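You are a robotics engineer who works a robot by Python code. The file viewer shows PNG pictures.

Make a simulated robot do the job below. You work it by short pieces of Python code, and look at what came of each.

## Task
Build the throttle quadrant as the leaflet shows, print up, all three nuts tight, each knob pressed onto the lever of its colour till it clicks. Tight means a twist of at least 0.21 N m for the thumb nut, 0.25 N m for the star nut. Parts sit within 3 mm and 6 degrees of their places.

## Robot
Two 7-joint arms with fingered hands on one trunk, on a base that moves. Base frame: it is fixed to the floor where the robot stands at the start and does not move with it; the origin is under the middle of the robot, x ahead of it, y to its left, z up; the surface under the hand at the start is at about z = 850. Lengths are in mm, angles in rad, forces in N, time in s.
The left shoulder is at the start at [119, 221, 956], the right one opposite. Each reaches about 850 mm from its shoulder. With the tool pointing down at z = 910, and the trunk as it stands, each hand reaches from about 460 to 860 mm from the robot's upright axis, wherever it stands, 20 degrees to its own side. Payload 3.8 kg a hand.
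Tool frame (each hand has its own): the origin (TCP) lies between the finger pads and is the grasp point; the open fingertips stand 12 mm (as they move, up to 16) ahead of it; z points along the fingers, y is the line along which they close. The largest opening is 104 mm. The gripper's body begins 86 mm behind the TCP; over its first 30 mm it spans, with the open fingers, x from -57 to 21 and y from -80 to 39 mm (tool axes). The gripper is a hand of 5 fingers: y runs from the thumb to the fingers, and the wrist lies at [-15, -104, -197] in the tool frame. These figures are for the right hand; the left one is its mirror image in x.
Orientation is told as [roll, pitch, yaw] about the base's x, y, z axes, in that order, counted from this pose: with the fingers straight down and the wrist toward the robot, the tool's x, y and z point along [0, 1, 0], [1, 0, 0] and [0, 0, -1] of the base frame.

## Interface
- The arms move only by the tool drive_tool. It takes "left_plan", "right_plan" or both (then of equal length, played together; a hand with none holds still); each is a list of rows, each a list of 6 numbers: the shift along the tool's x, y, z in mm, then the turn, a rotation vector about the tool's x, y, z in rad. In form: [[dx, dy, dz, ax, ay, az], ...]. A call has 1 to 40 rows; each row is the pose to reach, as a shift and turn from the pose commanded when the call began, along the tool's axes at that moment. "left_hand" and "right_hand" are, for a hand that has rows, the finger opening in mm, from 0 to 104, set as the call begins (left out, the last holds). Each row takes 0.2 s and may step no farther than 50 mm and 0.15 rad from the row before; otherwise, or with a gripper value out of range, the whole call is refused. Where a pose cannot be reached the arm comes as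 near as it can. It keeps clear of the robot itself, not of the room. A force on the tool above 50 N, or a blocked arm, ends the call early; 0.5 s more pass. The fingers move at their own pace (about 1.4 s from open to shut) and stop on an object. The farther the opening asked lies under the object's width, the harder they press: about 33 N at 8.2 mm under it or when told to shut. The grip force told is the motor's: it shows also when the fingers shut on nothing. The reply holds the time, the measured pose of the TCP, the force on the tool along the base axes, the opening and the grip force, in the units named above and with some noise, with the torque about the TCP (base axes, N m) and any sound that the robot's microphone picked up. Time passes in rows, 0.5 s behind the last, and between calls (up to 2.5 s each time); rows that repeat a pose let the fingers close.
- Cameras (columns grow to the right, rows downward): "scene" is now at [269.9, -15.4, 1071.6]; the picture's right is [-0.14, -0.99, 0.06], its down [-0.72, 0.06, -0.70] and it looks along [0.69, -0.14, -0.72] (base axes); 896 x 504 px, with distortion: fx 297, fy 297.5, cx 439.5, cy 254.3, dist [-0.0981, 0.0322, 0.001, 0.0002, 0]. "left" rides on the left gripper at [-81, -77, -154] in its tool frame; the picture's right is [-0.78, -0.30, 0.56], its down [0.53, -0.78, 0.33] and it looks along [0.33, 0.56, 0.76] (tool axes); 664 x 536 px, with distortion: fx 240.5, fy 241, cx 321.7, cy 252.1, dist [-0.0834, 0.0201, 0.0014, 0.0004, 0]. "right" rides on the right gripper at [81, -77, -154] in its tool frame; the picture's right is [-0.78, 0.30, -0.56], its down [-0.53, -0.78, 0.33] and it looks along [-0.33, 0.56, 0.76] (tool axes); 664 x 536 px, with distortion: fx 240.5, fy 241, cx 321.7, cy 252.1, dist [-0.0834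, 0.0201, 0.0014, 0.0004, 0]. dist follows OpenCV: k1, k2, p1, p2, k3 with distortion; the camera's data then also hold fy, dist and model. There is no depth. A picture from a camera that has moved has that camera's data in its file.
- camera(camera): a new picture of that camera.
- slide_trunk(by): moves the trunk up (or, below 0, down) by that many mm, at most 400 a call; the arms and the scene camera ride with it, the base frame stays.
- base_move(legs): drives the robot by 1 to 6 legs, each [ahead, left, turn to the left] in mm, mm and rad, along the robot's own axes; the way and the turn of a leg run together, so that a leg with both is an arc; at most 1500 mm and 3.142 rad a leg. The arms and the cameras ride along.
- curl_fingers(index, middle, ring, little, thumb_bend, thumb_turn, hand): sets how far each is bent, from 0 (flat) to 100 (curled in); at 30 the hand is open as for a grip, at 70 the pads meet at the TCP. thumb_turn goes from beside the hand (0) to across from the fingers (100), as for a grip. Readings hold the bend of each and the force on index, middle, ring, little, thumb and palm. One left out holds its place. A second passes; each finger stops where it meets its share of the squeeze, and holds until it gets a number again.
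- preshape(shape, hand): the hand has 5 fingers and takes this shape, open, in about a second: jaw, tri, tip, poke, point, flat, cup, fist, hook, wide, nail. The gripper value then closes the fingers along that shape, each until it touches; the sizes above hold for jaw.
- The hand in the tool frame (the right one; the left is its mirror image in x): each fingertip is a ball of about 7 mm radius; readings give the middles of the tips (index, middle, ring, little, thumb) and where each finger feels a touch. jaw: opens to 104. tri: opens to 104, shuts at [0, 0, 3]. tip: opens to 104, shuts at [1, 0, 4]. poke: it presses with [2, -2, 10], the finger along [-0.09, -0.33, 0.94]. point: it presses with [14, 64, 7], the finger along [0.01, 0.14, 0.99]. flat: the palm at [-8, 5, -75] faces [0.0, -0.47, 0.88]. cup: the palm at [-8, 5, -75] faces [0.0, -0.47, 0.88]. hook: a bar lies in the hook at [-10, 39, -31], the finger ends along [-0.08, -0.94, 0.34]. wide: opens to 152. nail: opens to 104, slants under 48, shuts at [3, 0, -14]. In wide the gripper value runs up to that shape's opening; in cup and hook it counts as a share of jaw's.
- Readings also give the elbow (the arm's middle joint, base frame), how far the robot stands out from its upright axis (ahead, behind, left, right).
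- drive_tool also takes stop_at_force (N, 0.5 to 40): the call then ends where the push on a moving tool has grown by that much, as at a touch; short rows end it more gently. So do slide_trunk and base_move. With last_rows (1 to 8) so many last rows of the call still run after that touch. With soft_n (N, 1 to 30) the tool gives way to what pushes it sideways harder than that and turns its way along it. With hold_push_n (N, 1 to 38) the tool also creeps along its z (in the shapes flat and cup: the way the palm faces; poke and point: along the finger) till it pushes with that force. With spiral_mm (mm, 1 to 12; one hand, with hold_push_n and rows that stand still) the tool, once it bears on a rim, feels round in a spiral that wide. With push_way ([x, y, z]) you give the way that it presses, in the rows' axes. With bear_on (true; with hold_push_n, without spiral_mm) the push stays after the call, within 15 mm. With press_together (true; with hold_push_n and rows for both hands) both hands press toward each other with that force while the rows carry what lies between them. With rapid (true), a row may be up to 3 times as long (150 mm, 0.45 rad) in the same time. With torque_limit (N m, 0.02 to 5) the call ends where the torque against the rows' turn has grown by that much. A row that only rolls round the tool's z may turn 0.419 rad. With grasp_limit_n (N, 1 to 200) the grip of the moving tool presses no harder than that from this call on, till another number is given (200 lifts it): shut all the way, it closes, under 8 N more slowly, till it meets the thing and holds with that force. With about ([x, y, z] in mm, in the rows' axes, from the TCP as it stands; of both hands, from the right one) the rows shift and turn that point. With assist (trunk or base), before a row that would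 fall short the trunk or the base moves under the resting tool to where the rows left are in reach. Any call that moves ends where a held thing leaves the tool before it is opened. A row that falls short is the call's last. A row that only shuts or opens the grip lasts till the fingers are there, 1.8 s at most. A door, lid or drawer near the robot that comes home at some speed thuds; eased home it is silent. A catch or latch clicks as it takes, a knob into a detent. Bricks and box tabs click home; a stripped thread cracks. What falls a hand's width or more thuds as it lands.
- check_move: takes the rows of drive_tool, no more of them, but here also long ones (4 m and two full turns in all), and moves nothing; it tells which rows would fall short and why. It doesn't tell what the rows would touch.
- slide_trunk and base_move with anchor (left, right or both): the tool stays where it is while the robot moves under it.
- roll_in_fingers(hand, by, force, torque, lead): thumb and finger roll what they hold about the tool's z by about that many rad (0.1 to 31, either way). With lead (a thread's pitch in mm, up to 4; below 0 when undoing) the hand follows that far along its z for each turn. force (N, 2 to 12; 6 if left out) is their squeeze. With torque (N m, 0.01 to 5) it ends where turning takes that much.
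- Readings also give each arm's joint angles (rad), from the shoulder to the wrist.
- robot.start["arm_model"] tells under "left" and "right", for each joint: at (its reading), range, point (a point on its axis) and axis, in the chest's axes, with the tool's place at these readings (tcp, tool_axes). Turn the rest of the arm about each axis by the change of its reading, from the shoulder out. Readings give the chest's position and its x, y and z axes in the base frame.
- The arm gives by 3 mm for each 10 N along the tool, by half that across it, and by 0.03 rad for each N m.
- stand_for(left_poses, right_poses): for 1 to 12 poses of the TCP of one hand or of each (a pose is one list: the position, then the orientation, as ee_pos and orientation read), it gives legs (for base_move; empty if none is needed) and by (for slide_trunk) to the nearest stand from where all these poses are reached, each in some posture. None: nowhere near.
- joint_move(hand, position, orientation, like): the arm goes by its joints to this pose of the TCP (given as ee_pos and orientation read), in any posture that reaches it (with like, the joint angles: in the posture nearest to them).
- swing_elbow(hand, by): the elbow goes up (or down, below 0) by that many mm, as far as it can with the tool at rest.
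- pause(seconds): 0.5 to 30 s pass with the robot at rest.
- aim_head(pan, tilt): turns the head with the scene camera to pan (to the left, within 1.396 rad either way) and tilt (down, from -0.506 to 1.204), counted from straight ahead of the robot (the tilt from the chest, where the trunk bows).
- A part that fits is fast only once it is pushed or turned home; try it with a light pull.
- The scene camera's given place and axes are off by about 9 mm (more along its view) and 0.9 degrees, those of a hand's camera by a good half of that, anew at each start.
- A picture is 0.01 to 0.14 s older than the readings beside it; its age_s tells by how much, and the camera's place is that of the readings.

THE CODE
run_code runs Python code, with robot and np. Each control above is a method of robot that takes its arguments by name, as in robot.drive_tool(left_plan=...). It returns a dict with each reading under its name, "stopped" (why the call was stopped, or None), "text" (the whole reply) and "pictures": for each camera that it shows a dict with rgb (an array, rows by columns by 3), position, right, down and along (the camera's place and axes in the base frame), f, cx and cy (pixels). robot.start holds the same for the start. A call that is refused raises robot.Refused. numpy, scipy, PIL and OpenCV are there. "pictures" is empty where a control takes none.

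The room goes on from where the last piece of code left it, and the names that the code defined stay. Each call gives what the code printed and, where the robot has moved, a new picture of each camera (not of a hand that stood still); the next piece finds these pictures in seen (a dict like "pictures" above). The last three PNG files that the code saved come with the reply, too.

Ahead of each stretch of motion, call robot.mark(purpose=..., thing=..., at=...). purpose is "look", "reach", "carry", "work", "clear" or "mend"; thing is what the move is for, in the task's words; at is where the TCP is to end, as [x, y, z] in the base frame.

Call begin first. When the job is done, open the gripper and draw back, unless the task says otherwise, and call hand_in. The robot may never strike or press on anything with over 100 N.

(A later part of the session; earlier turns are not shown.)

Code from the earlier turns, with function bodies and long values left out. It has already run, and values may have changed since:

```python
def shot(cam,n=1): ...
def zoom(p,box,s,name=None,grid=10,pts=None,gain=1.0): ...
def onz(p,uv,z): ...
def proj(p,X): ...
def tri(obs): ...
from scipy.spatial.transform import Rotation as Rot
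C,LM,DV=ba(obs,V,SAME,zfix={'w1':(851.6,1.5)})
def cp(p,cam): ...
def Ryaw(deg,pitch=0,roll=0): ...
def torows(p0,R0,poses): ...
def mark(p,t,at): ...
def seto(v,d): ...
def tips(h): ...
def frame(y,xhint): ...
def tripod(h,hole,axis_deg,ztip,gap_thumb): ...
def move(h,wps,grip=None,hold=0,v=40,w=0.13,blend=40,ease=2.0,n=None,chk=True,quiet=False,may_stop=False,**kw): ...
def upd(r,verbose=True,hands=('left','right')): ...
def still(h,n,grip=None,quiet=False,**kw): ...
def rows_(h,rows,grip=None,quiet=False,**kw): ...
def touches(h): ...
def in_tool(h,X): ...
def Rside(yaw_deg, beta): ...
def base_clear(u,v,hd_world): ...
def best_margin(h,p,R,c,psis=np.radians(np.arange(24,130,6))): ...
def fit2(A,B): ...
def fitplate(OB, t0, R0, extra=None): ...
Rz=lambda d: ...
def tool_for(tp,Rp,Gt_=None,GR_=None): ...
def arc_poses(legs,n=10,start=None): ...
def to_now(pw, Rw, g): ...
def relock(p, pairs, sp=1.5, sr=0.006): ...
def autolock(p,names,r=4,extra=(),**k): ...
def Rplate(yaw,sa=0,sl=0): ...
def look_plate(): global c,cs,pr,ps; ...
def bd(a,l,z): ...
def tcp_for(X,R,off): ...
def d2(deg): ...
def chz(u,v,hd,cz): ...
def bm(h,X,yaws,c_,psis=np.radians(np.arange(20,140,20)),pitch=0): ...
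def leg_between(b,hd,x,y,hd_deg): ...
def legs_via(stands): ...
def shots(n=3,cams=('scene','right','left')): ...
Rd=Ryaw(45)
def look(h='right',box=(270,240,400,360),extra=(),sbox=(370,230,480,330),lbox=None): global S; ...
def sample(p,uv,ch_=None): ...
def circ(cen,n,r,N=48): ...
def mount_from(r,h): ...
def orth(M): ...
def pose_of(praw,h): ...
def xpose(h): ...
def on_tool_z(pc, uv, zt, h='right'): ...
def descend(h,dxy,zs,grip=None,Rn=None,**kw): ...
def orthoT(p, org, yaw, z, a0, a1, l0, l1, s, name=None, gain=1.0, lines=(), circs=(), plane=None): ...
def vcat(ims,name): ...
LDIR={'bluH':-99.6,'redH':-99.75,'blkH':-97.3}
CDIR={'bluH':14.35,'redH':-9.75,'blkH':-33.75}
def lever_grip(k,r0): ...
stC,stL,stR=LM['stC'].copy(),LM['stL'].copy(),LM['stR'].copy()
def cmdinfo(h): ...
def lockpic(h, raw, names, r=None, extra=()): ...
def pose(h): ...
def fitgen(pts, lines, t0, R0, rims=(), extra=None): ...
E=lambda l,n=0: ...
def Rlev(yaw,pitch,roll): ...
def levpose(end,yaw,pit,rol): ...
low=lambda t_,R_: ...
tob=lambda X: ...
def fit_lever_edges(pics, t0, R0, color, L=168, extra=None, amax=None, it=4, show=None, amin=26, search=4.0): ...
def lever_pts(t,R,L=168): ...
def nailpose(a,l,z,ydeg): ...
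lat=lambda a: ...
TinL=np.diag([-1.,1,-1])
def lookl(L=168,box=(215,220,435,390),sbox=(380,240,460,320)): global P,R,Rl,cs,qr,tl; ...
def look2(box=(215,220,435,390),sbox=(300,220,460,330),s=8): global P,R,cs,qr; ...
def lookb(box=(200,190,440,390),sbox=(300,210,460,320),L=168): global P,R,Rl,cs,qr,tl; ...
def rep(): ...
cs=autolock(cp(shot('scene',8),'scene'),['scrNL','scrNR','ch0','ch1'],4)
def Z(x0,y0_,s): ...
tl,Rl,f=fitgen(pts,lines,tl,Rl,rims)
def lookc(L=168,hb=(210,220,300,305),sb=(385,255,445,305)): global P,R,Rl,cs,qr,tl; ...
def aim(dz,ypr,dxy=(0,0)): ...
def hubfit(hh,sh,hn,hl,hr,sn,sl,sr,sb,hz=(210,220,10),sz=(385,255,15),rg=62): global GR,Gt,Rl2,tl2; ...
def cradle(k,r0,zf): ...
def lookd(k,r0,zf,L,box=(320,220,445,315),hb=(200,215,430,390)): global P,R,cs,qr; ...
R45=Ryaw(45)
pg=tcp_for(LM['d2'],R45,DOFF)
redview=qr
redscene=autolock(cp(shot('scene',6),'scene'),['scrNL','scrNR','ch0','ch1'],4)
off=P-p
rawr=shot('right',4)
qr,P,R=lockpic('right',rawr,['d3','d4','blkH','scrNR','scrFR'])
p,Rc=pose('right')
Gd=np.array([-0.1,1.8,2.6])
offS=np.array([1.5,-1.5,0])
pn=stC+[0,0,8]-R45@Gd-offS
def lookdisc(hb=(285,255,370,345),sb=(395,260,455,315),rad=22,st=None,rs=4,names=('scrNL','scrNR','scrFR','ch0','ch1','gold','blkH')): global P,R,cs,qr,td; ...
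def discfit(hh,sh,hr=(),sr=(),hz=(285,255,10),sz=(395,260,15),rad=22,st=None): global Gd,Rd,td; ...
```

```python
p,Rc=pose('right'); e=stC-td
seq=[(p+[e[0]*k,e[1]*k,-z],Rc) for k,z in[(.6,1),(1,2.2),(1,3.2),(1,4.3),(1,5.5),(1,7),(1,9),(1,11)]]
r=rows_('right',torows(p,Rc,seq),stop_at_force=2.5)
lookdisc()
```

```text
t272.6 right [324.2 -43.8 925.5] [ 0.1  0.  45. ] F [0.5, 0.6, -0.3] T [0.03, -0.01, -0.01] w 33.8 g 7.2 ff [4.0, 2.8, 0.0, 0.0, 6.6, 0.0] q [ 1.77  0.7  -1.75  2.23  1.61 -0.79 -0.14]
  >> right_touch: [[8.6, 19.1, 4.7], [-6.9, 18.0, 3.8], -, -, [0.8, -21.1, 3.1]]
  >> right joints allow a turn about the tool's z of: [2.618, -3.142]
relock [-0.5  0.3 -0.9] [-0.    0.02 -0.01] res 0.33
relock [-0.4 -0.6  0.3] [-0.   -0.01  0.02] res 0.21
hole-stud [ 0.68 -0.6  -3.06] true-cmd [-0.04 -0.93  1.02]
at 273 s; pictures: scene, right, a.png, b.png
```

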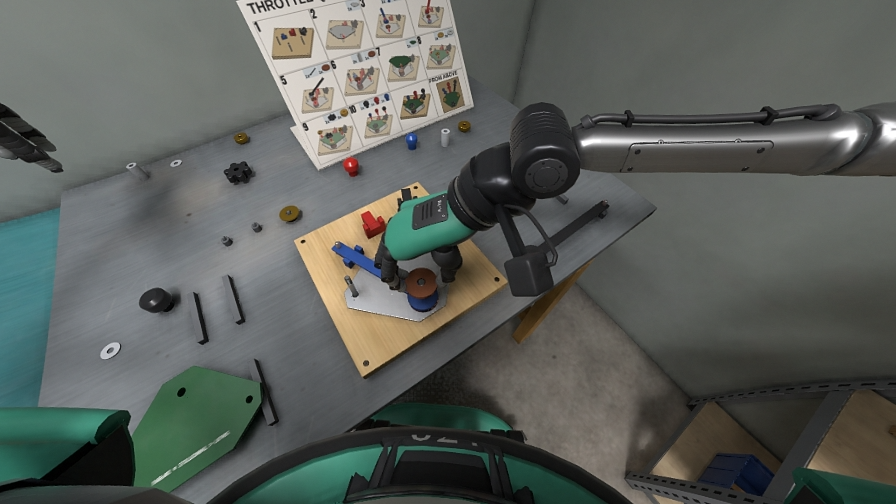

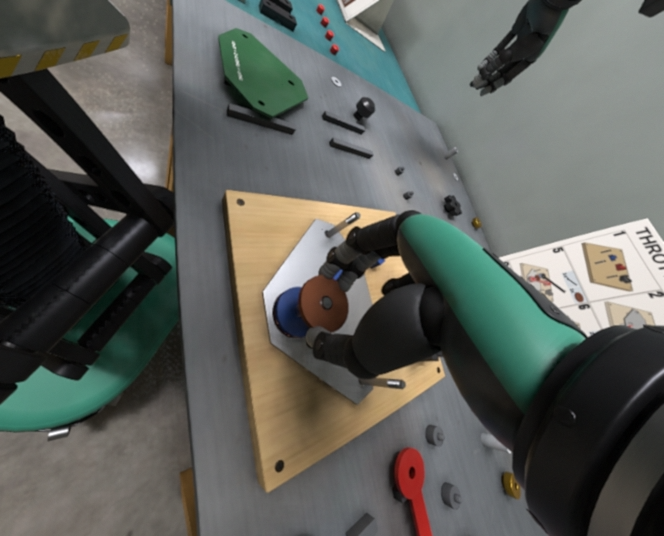

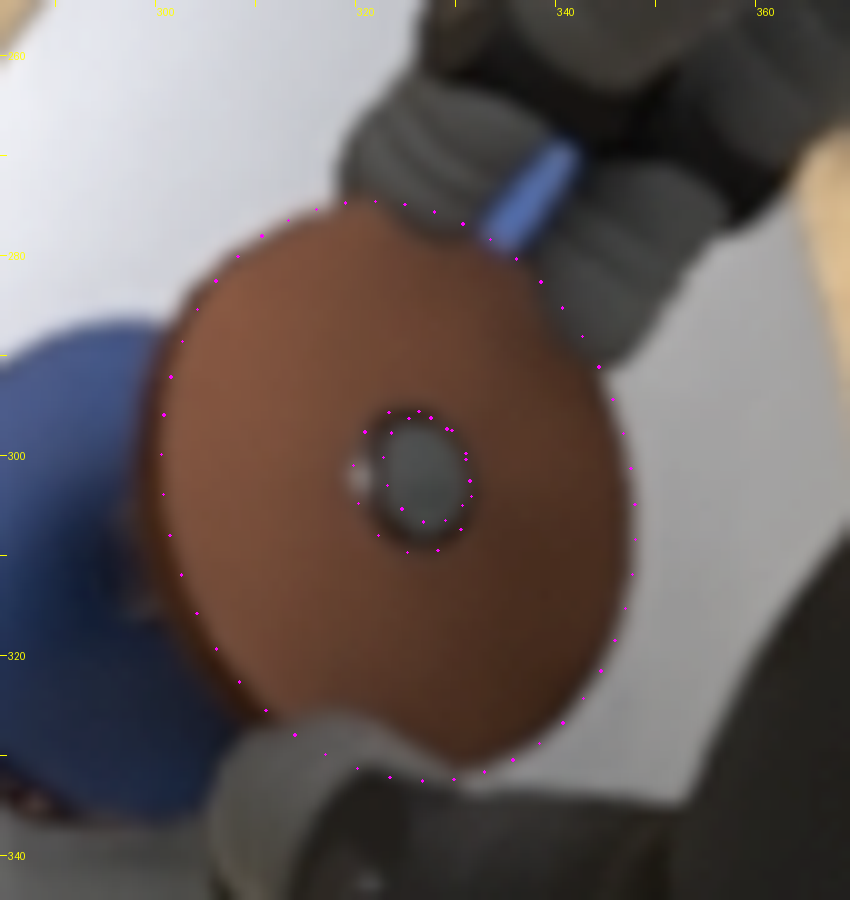

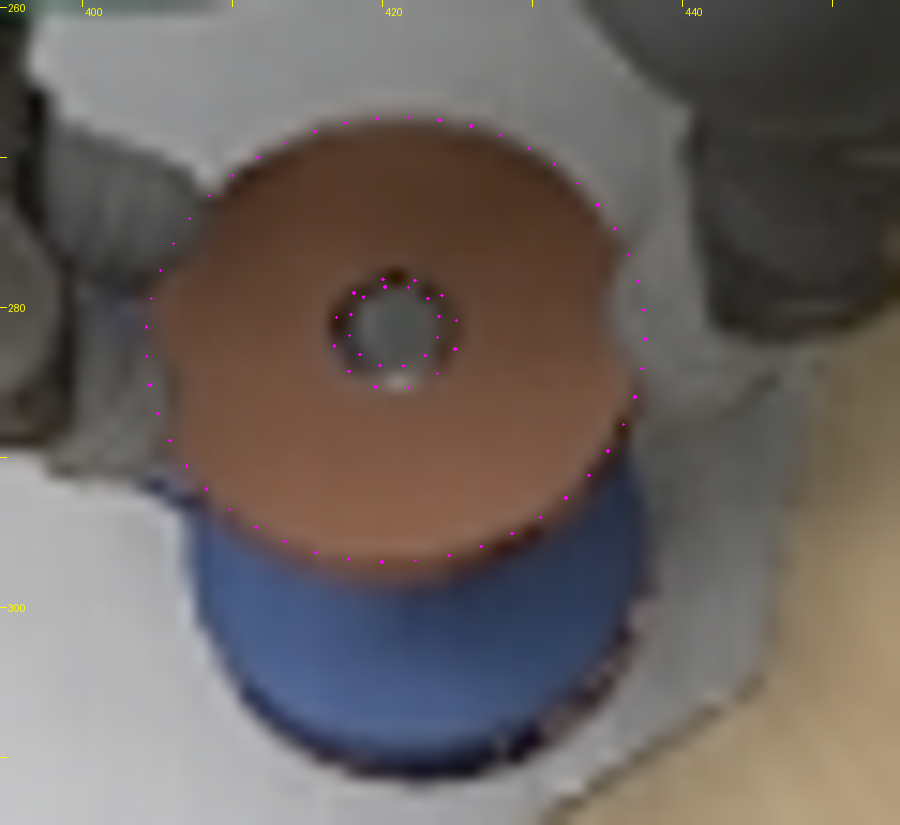

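```python
p,Rc=pose('right'); D=P[2]-895.8
r=descend('right',(-0.5,0.5),list(np.linspace(0,1,9)[1:]**1*D),stop_at_force=4)
r=still('right',2,grip=52)
lookdisc()
zoom(redview,(170,190,290,536),3,'c.png')
```

```text
t274.6 right [324.4 -44.5 896.7] [ 0.1 -0.1 45. ] F [-0.4, -0.4, 0.5] T [0.03, -0.01, 0.04] w 33.7 g 7.2 ff [3.7, 3.4, 0.1, 0.0, 6.7, 0.0] q [ 1.71  0.69 -1.79  2.22  1.53 -0.75 -0.13]
  >> right_touch: [[8.2, 18.5, 4.3], [-6.9, 19.2, 4.6], -, -, [1.1, -21.3, 3.1]]
  >> right joints allow a turn about the tool's z of: [2.618, -3.142]
t276.3 right [324.5 -44.4 896.6] [ 0.1 -0.1 45. ] F [0.1, -0.4, 0.2] T [0.0, -0.02, 0.03] w 54.1 g 0.0 ff [0.0, 0.4, 0.0, 0.0, 0.1, 0.1] q [ 1.71  0.69 -1.79  2.22  1.53 -0.75 -0.13]
  >> left_mean force: [0.05, -0.06, 0.06]
  >> right_mean force: [-0.15, -0.15, 0.73]
  >> right_touch: [-, [-12.2, 35.4, 11.8], -, -, -]
  >> right joints allow a turn about the tool's z of: [2.618, -3.142]
relock [ 0.2  0.3 -0.4] [-0.01  0.   -0.01] res 0.41
relock [-0.5 -0.7  0.5] [ 0.02  0.01 -0.03] res 0.22
hole-stud [  0.43   0.26 -32.94] true-cmd [ 0.26 -0.49  1.14]
at 276 s; pictures: scene, right, a.png, b.png, c.png
```

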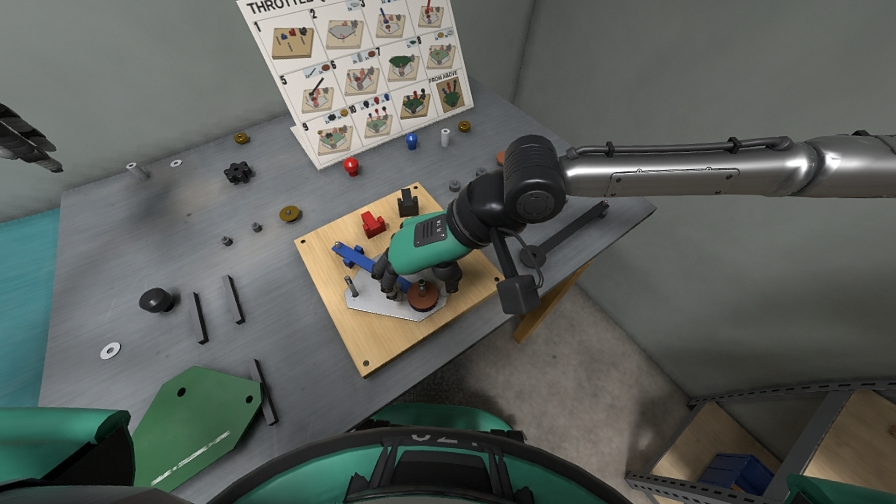

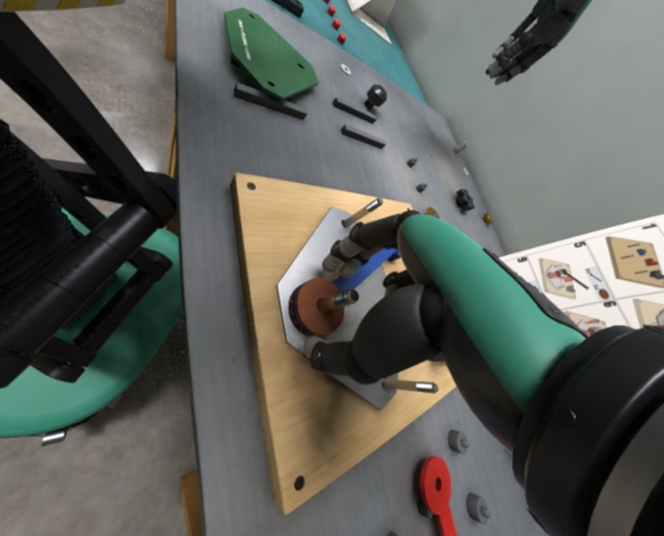

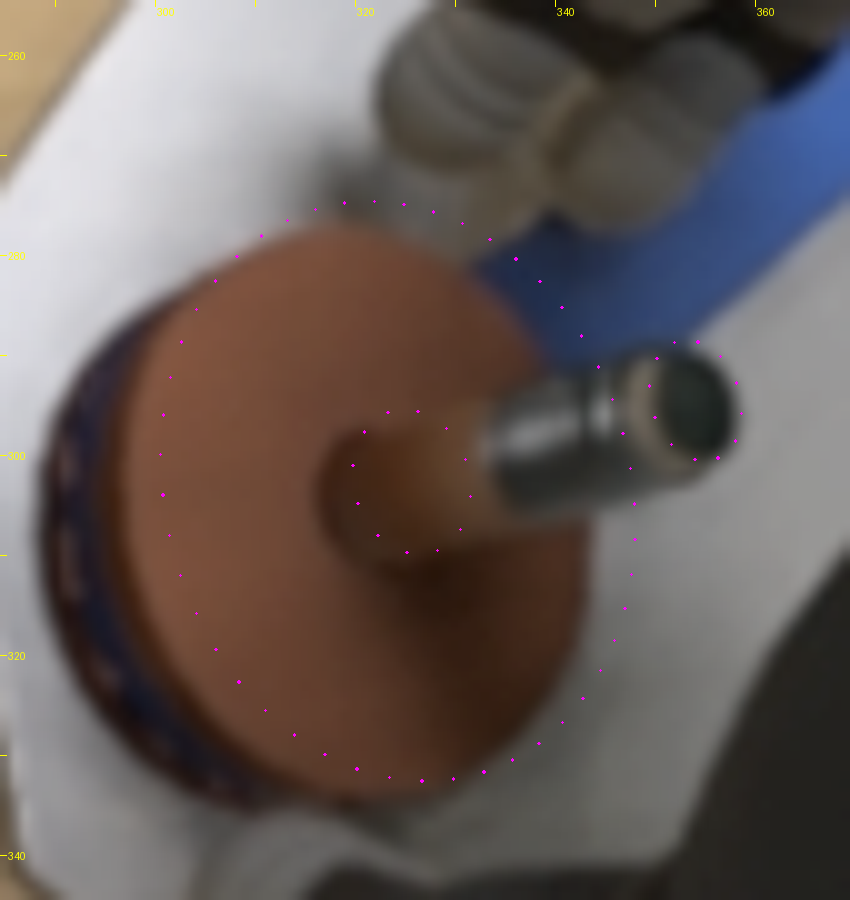

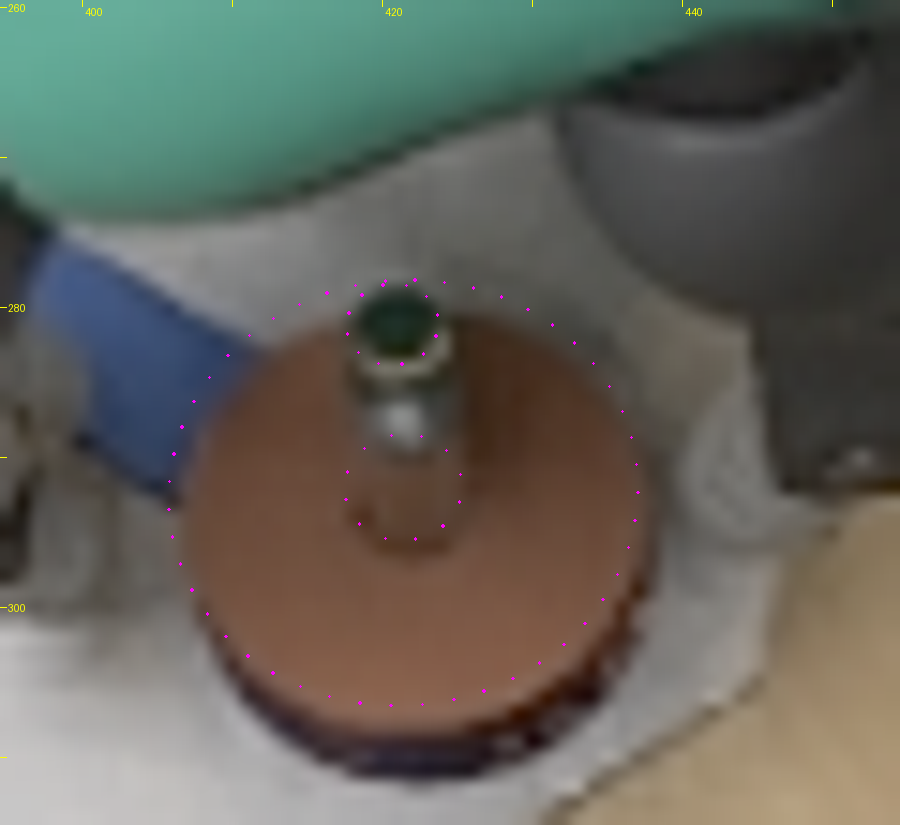

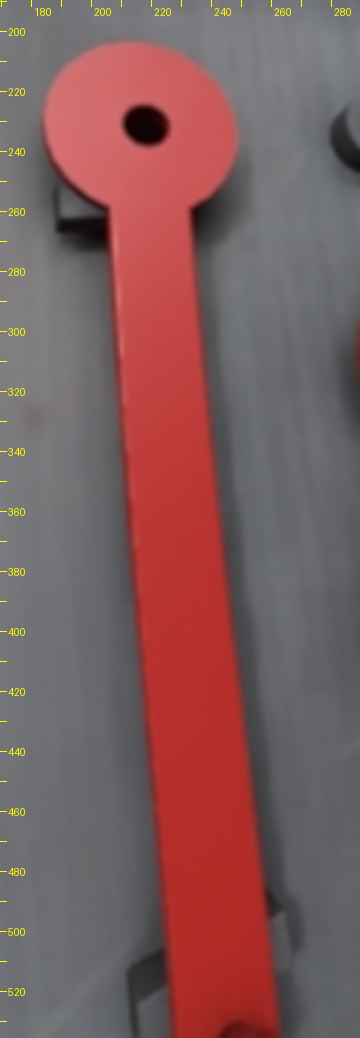

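```python
h=Z(170,190,3)
for nm,uv in[('hole',(146,125)),('nL',(110,207)),('nR',(192,207)),('R1',(203,400)),('R2',(240,750)),('R3',(277,1020)),('L1',(124,400)),('L2',(151,750)),('L3',(176,1020))]:
    print(nm,onz(redview,h(*uv),866.1).round(1))
zoom(redscene,(455,155,565,225),9,'a.png',gain=1.3)
zoom(redscene,(510,190,620,280),9,'b.png',gain=1.6)
print(LDIR, LM['redH'],LM['blkH'])
```

```text
hole [ 398.9 -246.9  866.1]
nL [ 386.2 -265.1  866.1]
nR [ 404.  -268.6  866.1]
R1 [ 393.8 -311.4  866.1]
R2 [ 380.  -378.1  866.1]
R3 [ 372.  -422.9  866.1]
L1 [ 378.4 -306.   866.1]
L2 [ 365.2 -369.   866.1]
L3 [ 357.1 -410.3  866.1]
{'bluH': -99.6, 'redH': -99.75, 'blkH': -97.3} [ 393.61 -246.73  866.23] [ 258.4  -225.52  866.35]
at 276 s; pictures: a.png, b.png
```

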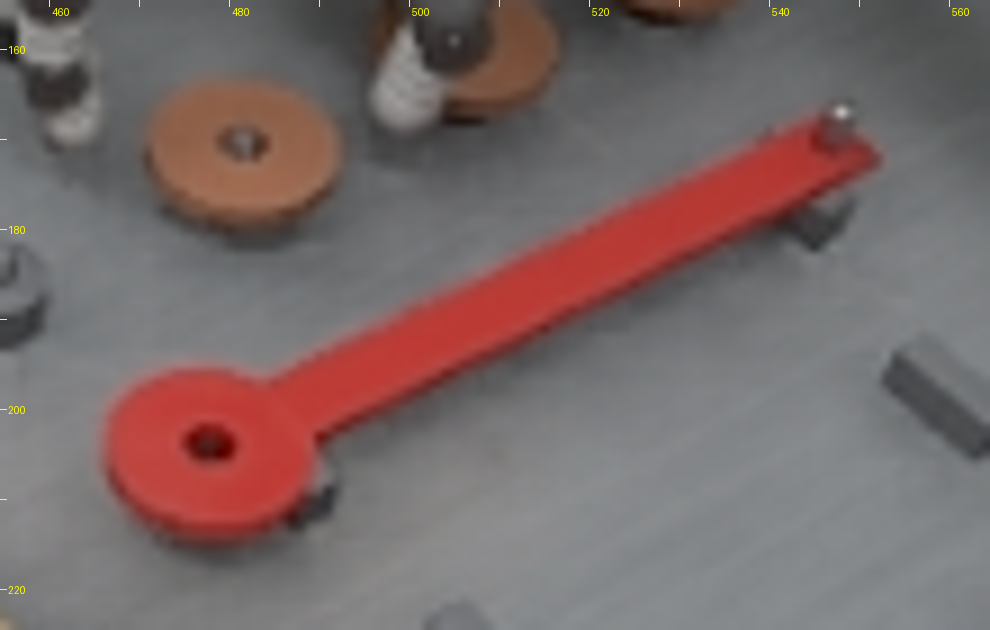

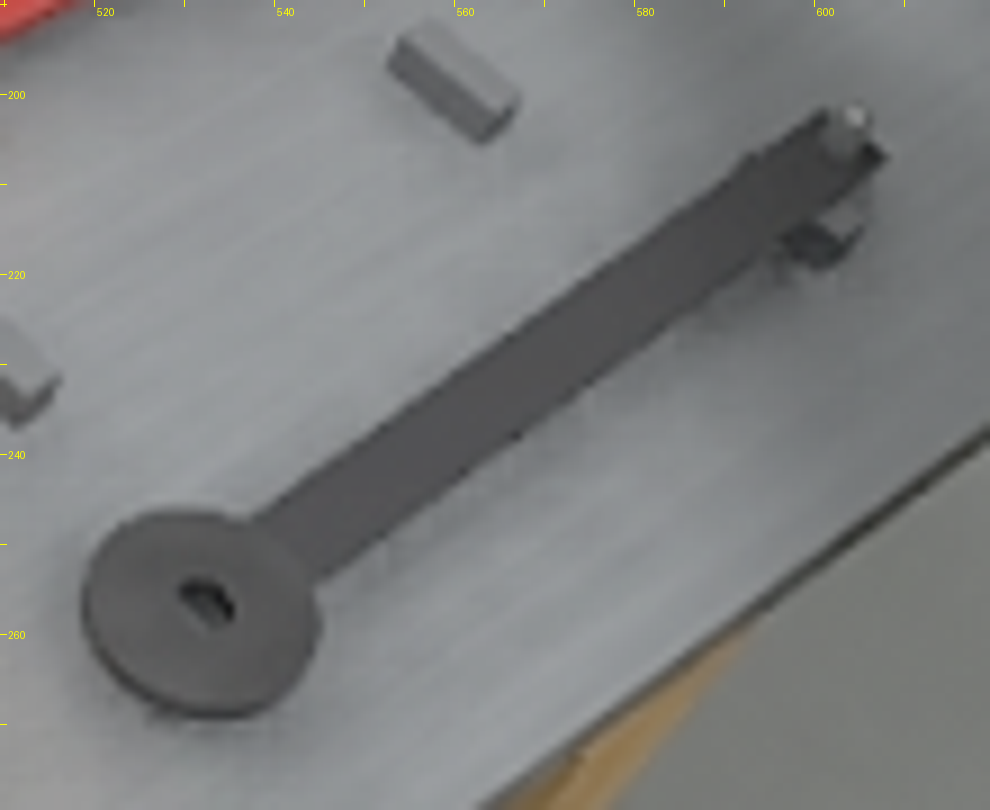

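```python
X,e=tri([(redview,h(146,125)),(redscene,Z(455,155,9)(209,441))]); print(X,e)
LM['redH']=np.array([398.9,-246.9,866.15]); LDIR['redH']=-101.5
p,Rc=pose('right')
mark('clear','brown disc',p+[0,-3,52])
r=move('right',[(p+[0,0,40],Rc),(p+[2,-10,56],Rc)],v=24,blend=10,quiet=True)
def levgrip(k,rg):
    Rl0=Rlev(LDIR[k],0,0); Rg=Rl0@TinL@Rot.from_euler('x',-1,degrees=True).as_matrix()
    return LM[k]+Rl0@[rg,0,0]-Rg@np.array([0,0.5,0.8]),Rg,Rl0
pg,Rg,Rl0=levgrip('redH',71); tl0=LM['redH'].copy(); print(pg)
mark('reach','red lever',pg)
r=move('right',[(np.r_[(pose('right')[0][:2]*.35+pg[:2]*.65),950],Ryaw(8)),(pg+[0,0,42],Rg),(pg+[0,0,14],Rg)],grip=32,v=42,w=0.14,blend=30)
rawr=shot('right',4); qr,P,R=lockpic('right',rawr,['d3','d4','blkH','scrNR','scrFR'])
print('true-cmd',P-pose('right')[0], (tl0+Rl0@[71,0,0]-P)@R)
zoom(qr,(200,200,440,400),4,'a.png',pts=proj(qr,lever_pts(tl0,Rl0,186)))
```

```text
[ 399.18 -247.02  866.65] [array([ 0.5, -0.2]), array([0.2, 0.1])]
[ 384.24 -316.37  866.94]
t280.1 right [ 383.6 -317.3  881.1] [  0.2  -1.  -11.5] F [0.3, 0.3, 0.2] T [-0.04, -0.01, 0.04] w 33.5 g 0.1 ff [0.0, 0.0, 0.1, 0.1, 0.0, 0.0] q [ 1.72  0.82 -1.83  1.76  1.25 -0.7   0.46]
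  >> right joints allow a turn about the tool's z of: [2.967, -2.094]
relock [-0.3  1.8  0. ] [0.01 0.   0.01] res 0.17
true-cmd [0.6  1.75 1.34] [-1.67 -0.18 16.43]
at 280 s; pictures: scene, right, a.png
```

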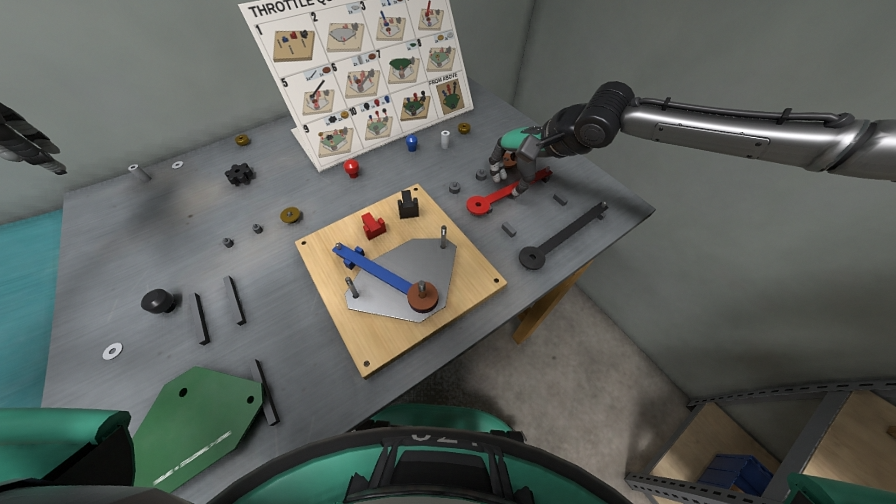

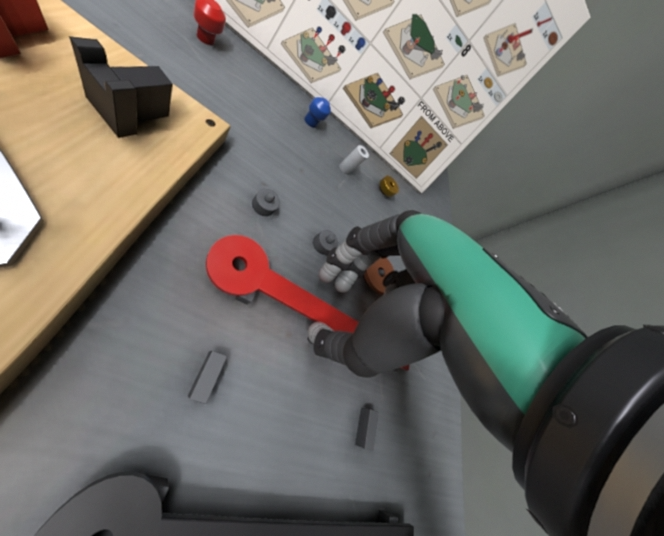

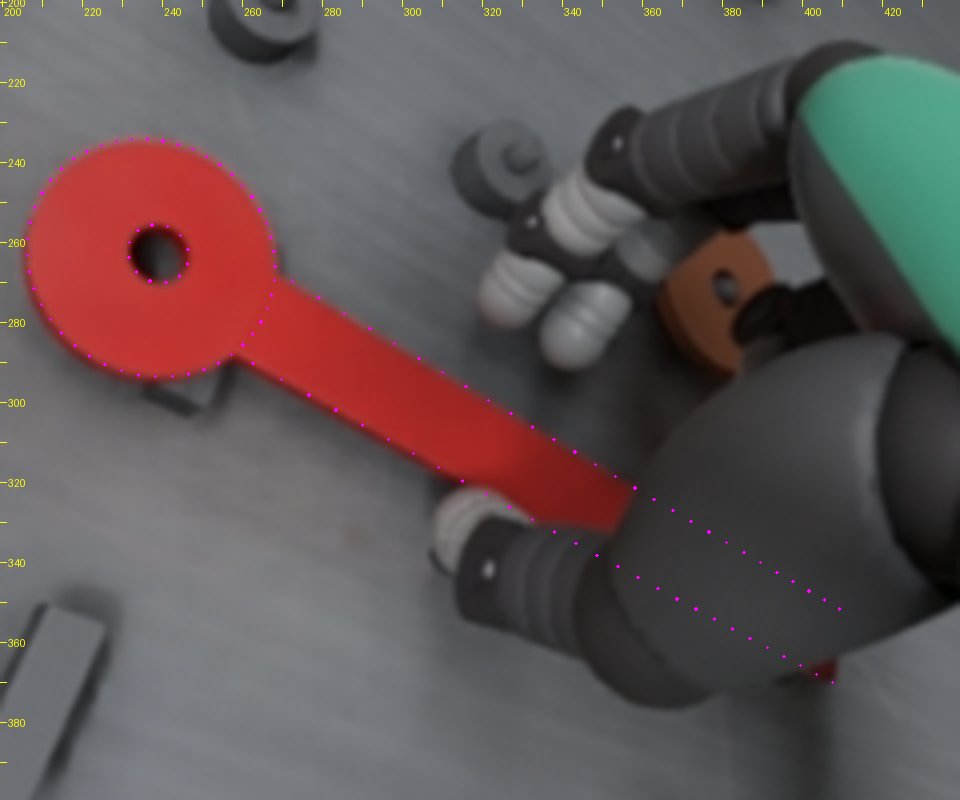

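```python
p,Rc=pose('right'); off=P-p
r=move('right',[(pg-off,Rg)],grip=27,v=8,quiet=True)
rawr=shot('right',4); qr,P,R=lockpic('right',rawr,['d4','blkH','scrFR'],extra=())
p,Rc=pose('right'); print('true-cmd',P-p, (tl0+Rl0@[71,0,0]-P)@R)
zoom(qr,(200,200,440,400),4,'a.png',pts=proj(qr,lever_pts(tl0,Rl0,186)))
```

```text
relock [-0.7  2.7 -0.3] [0.01 0.   0.01] res 0.26
true-cmd [1.69 2.68 0.79] [-1.13 -0.3   0.27]
at 281 s; pictures: scene, right, a.png
```

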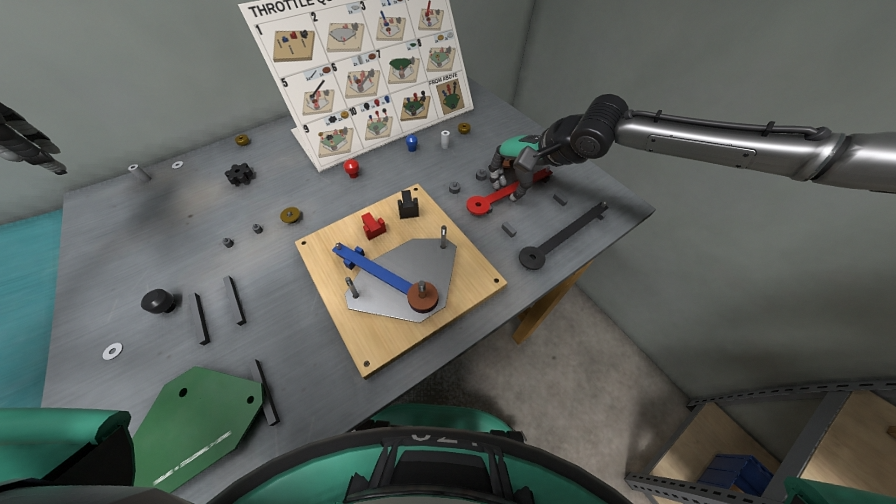

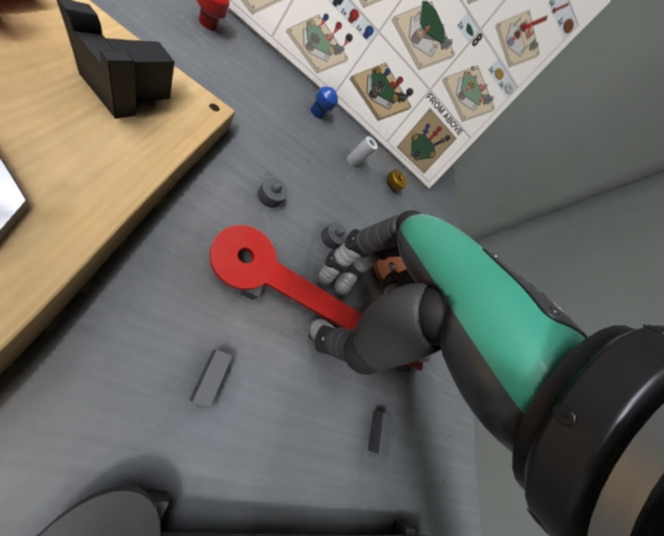

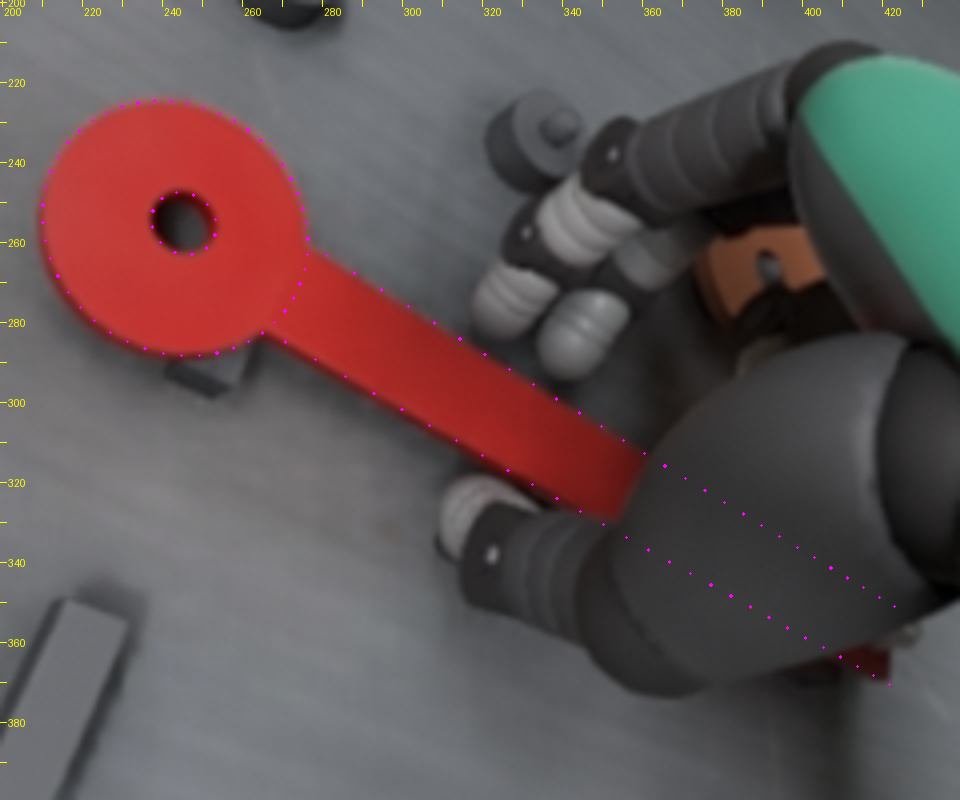

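```python
r=rows_('right',[[-1.1,-0.7,-0.5,0,0,0]]*6,grip=0,grasp_limit_n=5)
rawr=shot('right',4); qr,P,R=lockpic('right',rawr,['d4','blkH','scrFR'])
Gt=(tl0-P)@R; GR=R.T@Rl0; print(Gt,cmdinfo('right')[2][[0,1,4]])
zoom(qr,(200,200,440,400),4,'a.png',pts=proj(qr,lever_pts(tl0,Rl0,186)))
```

```text
t282.9 right [ 381.7 -319.9  865.8] [  0.2  -1.  -11.5] F [0.5, -0.1, 0.4] T [-0.03, 0.02, 0.0] w 13.2 g 4.8 ff [2.8, 2.2, 0.0, 0.0, 5.1, 0.0] q [ 1.69  0.82 -1.84  1.75  1.23 -0.68  0.46]
  >> left_mean force: [-0.14, -0.11, -0.17]
  >> right_mean force: [-0.06, 0.12, 0.06]
  >> right_touch: [[8.5, 7.0, 4.2], [-8.0, 7.8, 4.1], -, -, [0.5, -10.0, 2.8]]
  >> right joints allow a turn about the tool's z of: [3.142, -2.094]
relock [0.  2.1 0.5] [ 0.01 -0.    0.01] res 0.16
[71.33  1.55  1.12] [[  8.87  13.12   3.96]
 [ -7.9   13.12   3.96]
 [ -0.   -15.96   2.96]]
at 283 s; pictures: scene, right, a.png
```

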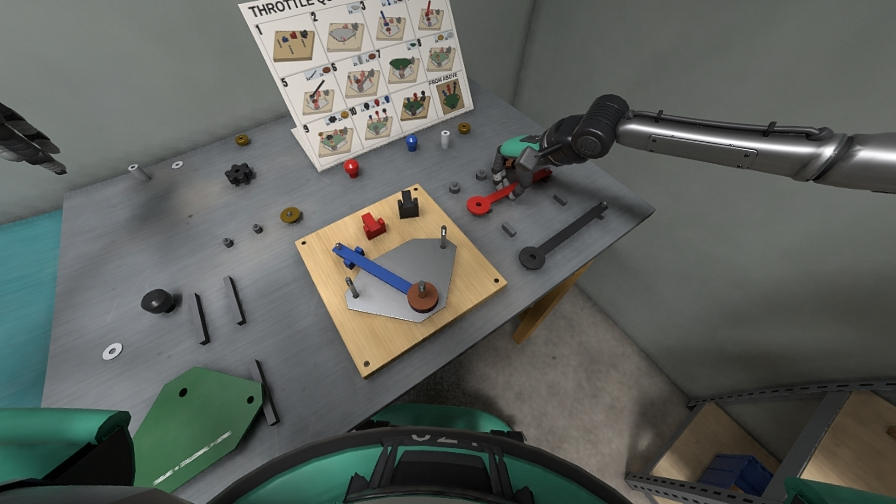

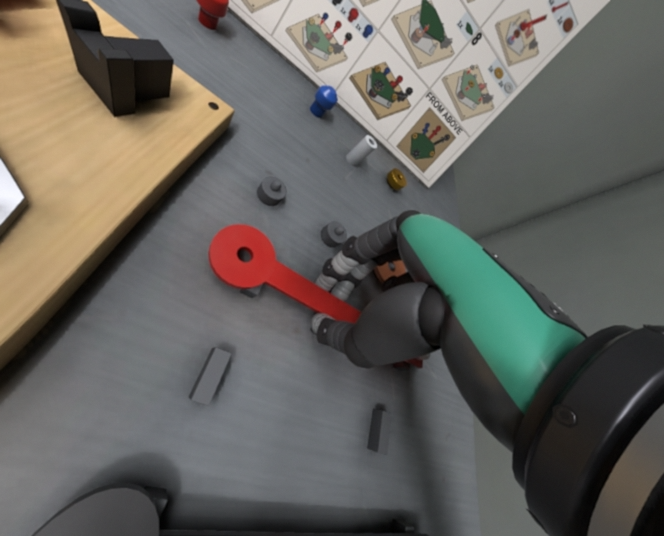

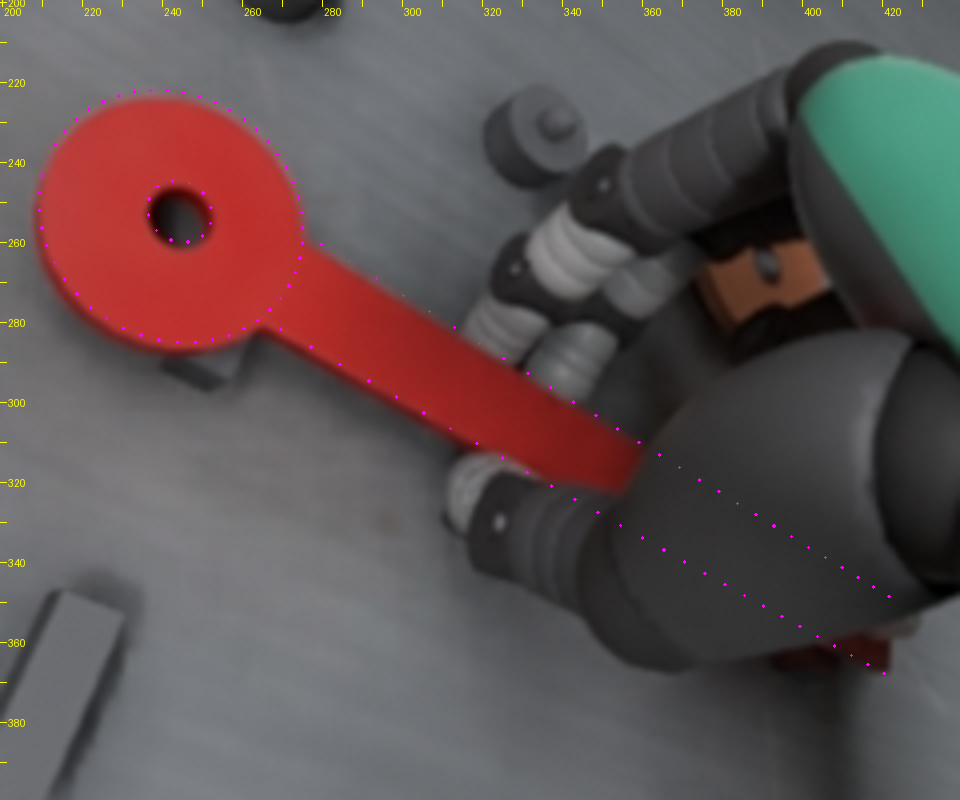

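```python
p,Rc=pose('right'); Gt=Gt+[0,-0.9,0]
Rt=Rlev(CDIR['redH'],0,0); pn,Rn=tool_for(stC+[0,0,10],Rt)
mark('carry','red lever',pn-[0,0,42])
r=move('right',[(p+[0,0,30],Rc)],v=12)
rawr=shot('right',4); qr,P,R=lockpic('right',rawr,['d4','blkH','scrFR'])
zoom(qr,(200,200,440,400),4,'a.png',pts=proj(qr,lever_pts(P+R@Gt,R@GR,186)))
```

```text
t284.2 right [ 381.4 -319.9  895.2] [  0.1  -1.  -11.5] F [-0.3, -0.9, -0.3] T [0.0, 0.02, 0.04] w 13.2 g 4.7 ff [2.8, 2.1, 0.0, 0.0, 5.0, 0.1] q [ 1.75  0.83 -1.83  1.77  1.29 -0.72  0.44]
  >> right_touch: [[9.4, 6.9, 3.8], [-8.3, 8.4, 4.2], -, -, [-0.6, -10.4, 2.7]]
  >> right joints allow a turn about the tool's z of: [2.967, -2.269]
relock [-1.   1.7 -0.7] [0.01 0.01 0.01] res 0.23
at 284 s; pictures: scene, right, a.png
```

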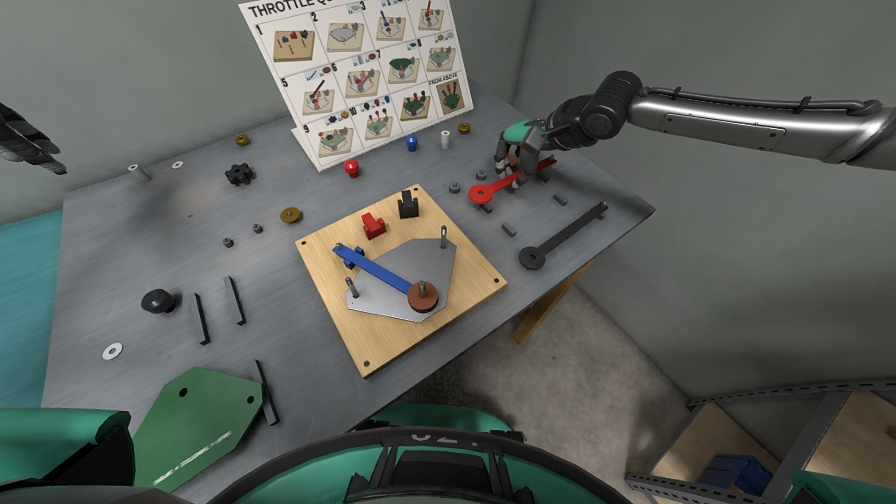

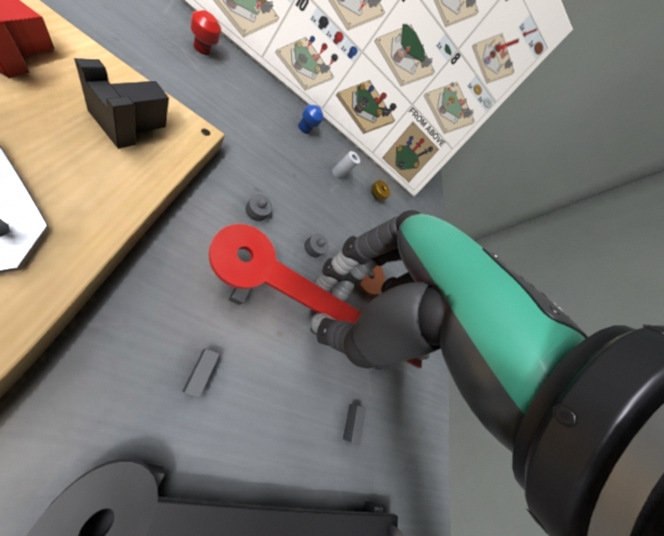

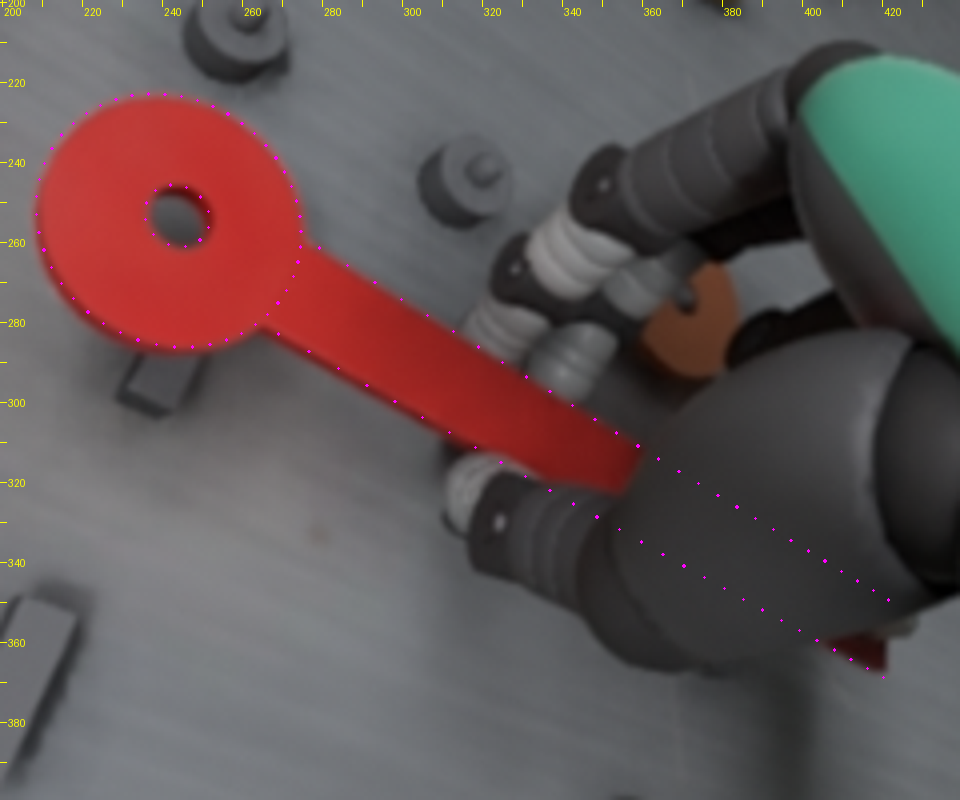

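```python
p,Rc=pose('right'); pn,Rn=tool_for(stC+[0,0,10.5],Rt); pn=pn-np.array([1.5,-1.3,0.3])
Rm=Rot.from_matrix([Rc,Rn])
from scipy.spatial.transform import Slerp
sl=Slerp([0,1],Rm)
r=move('right',[(p+[0,25,55],sl(.12).as_matrix()),(pn+[0,-25,22],sl(.92).as_matrix()),(pn+[0,0,8],Rn),(pn,Rn)],v=24,w=0.085,blend=25)
HB=(198,210,288,295); SB=(385,250,445,305)
lookc(186,HB,SB)
zoom(cs,(345,190,405,250),14,'c.png',gain=1.5,pts=proj(cs,np.r_[lever_pts(tl,Rl,186)]))
```

```text
t289.0 right [393.8 -53.4 936.2] [ 0.  -0.9 80.1] F [-0.7, 0.4, -0.3] T [0.0, -0.01, -0.01] w 13.2 g 5.1 ff [2.8, 2.2, 0.1, 0.1, 4.9, 0.0] q [ 1.62  0.37 -1.57  1.68  2.07 -1.18 -1.05]
  >> right_touch: [[8.1, 6.6, 3.8], [-8.3, 7.8, 3.9], -, -, [0.0, -10.0, 3.9]]
  >> right joints allow a turn about the tool's z of: [3.491, -2.269]
relock [ 0.9 -3.  -0.5] [-0.03 -0.    0.01] res 0.21
relock [-0.2 -0.4  0.3] [-0.04 -0.01  0.06] res 0.29
hole-stud [-0.55  0.16 10.91] ypr [-10.  -0.   0.] true-cmd [ 0.87 -1.52  0.81]
at 289 s; pictures: scene, right, a.png, b.png, c.png
```

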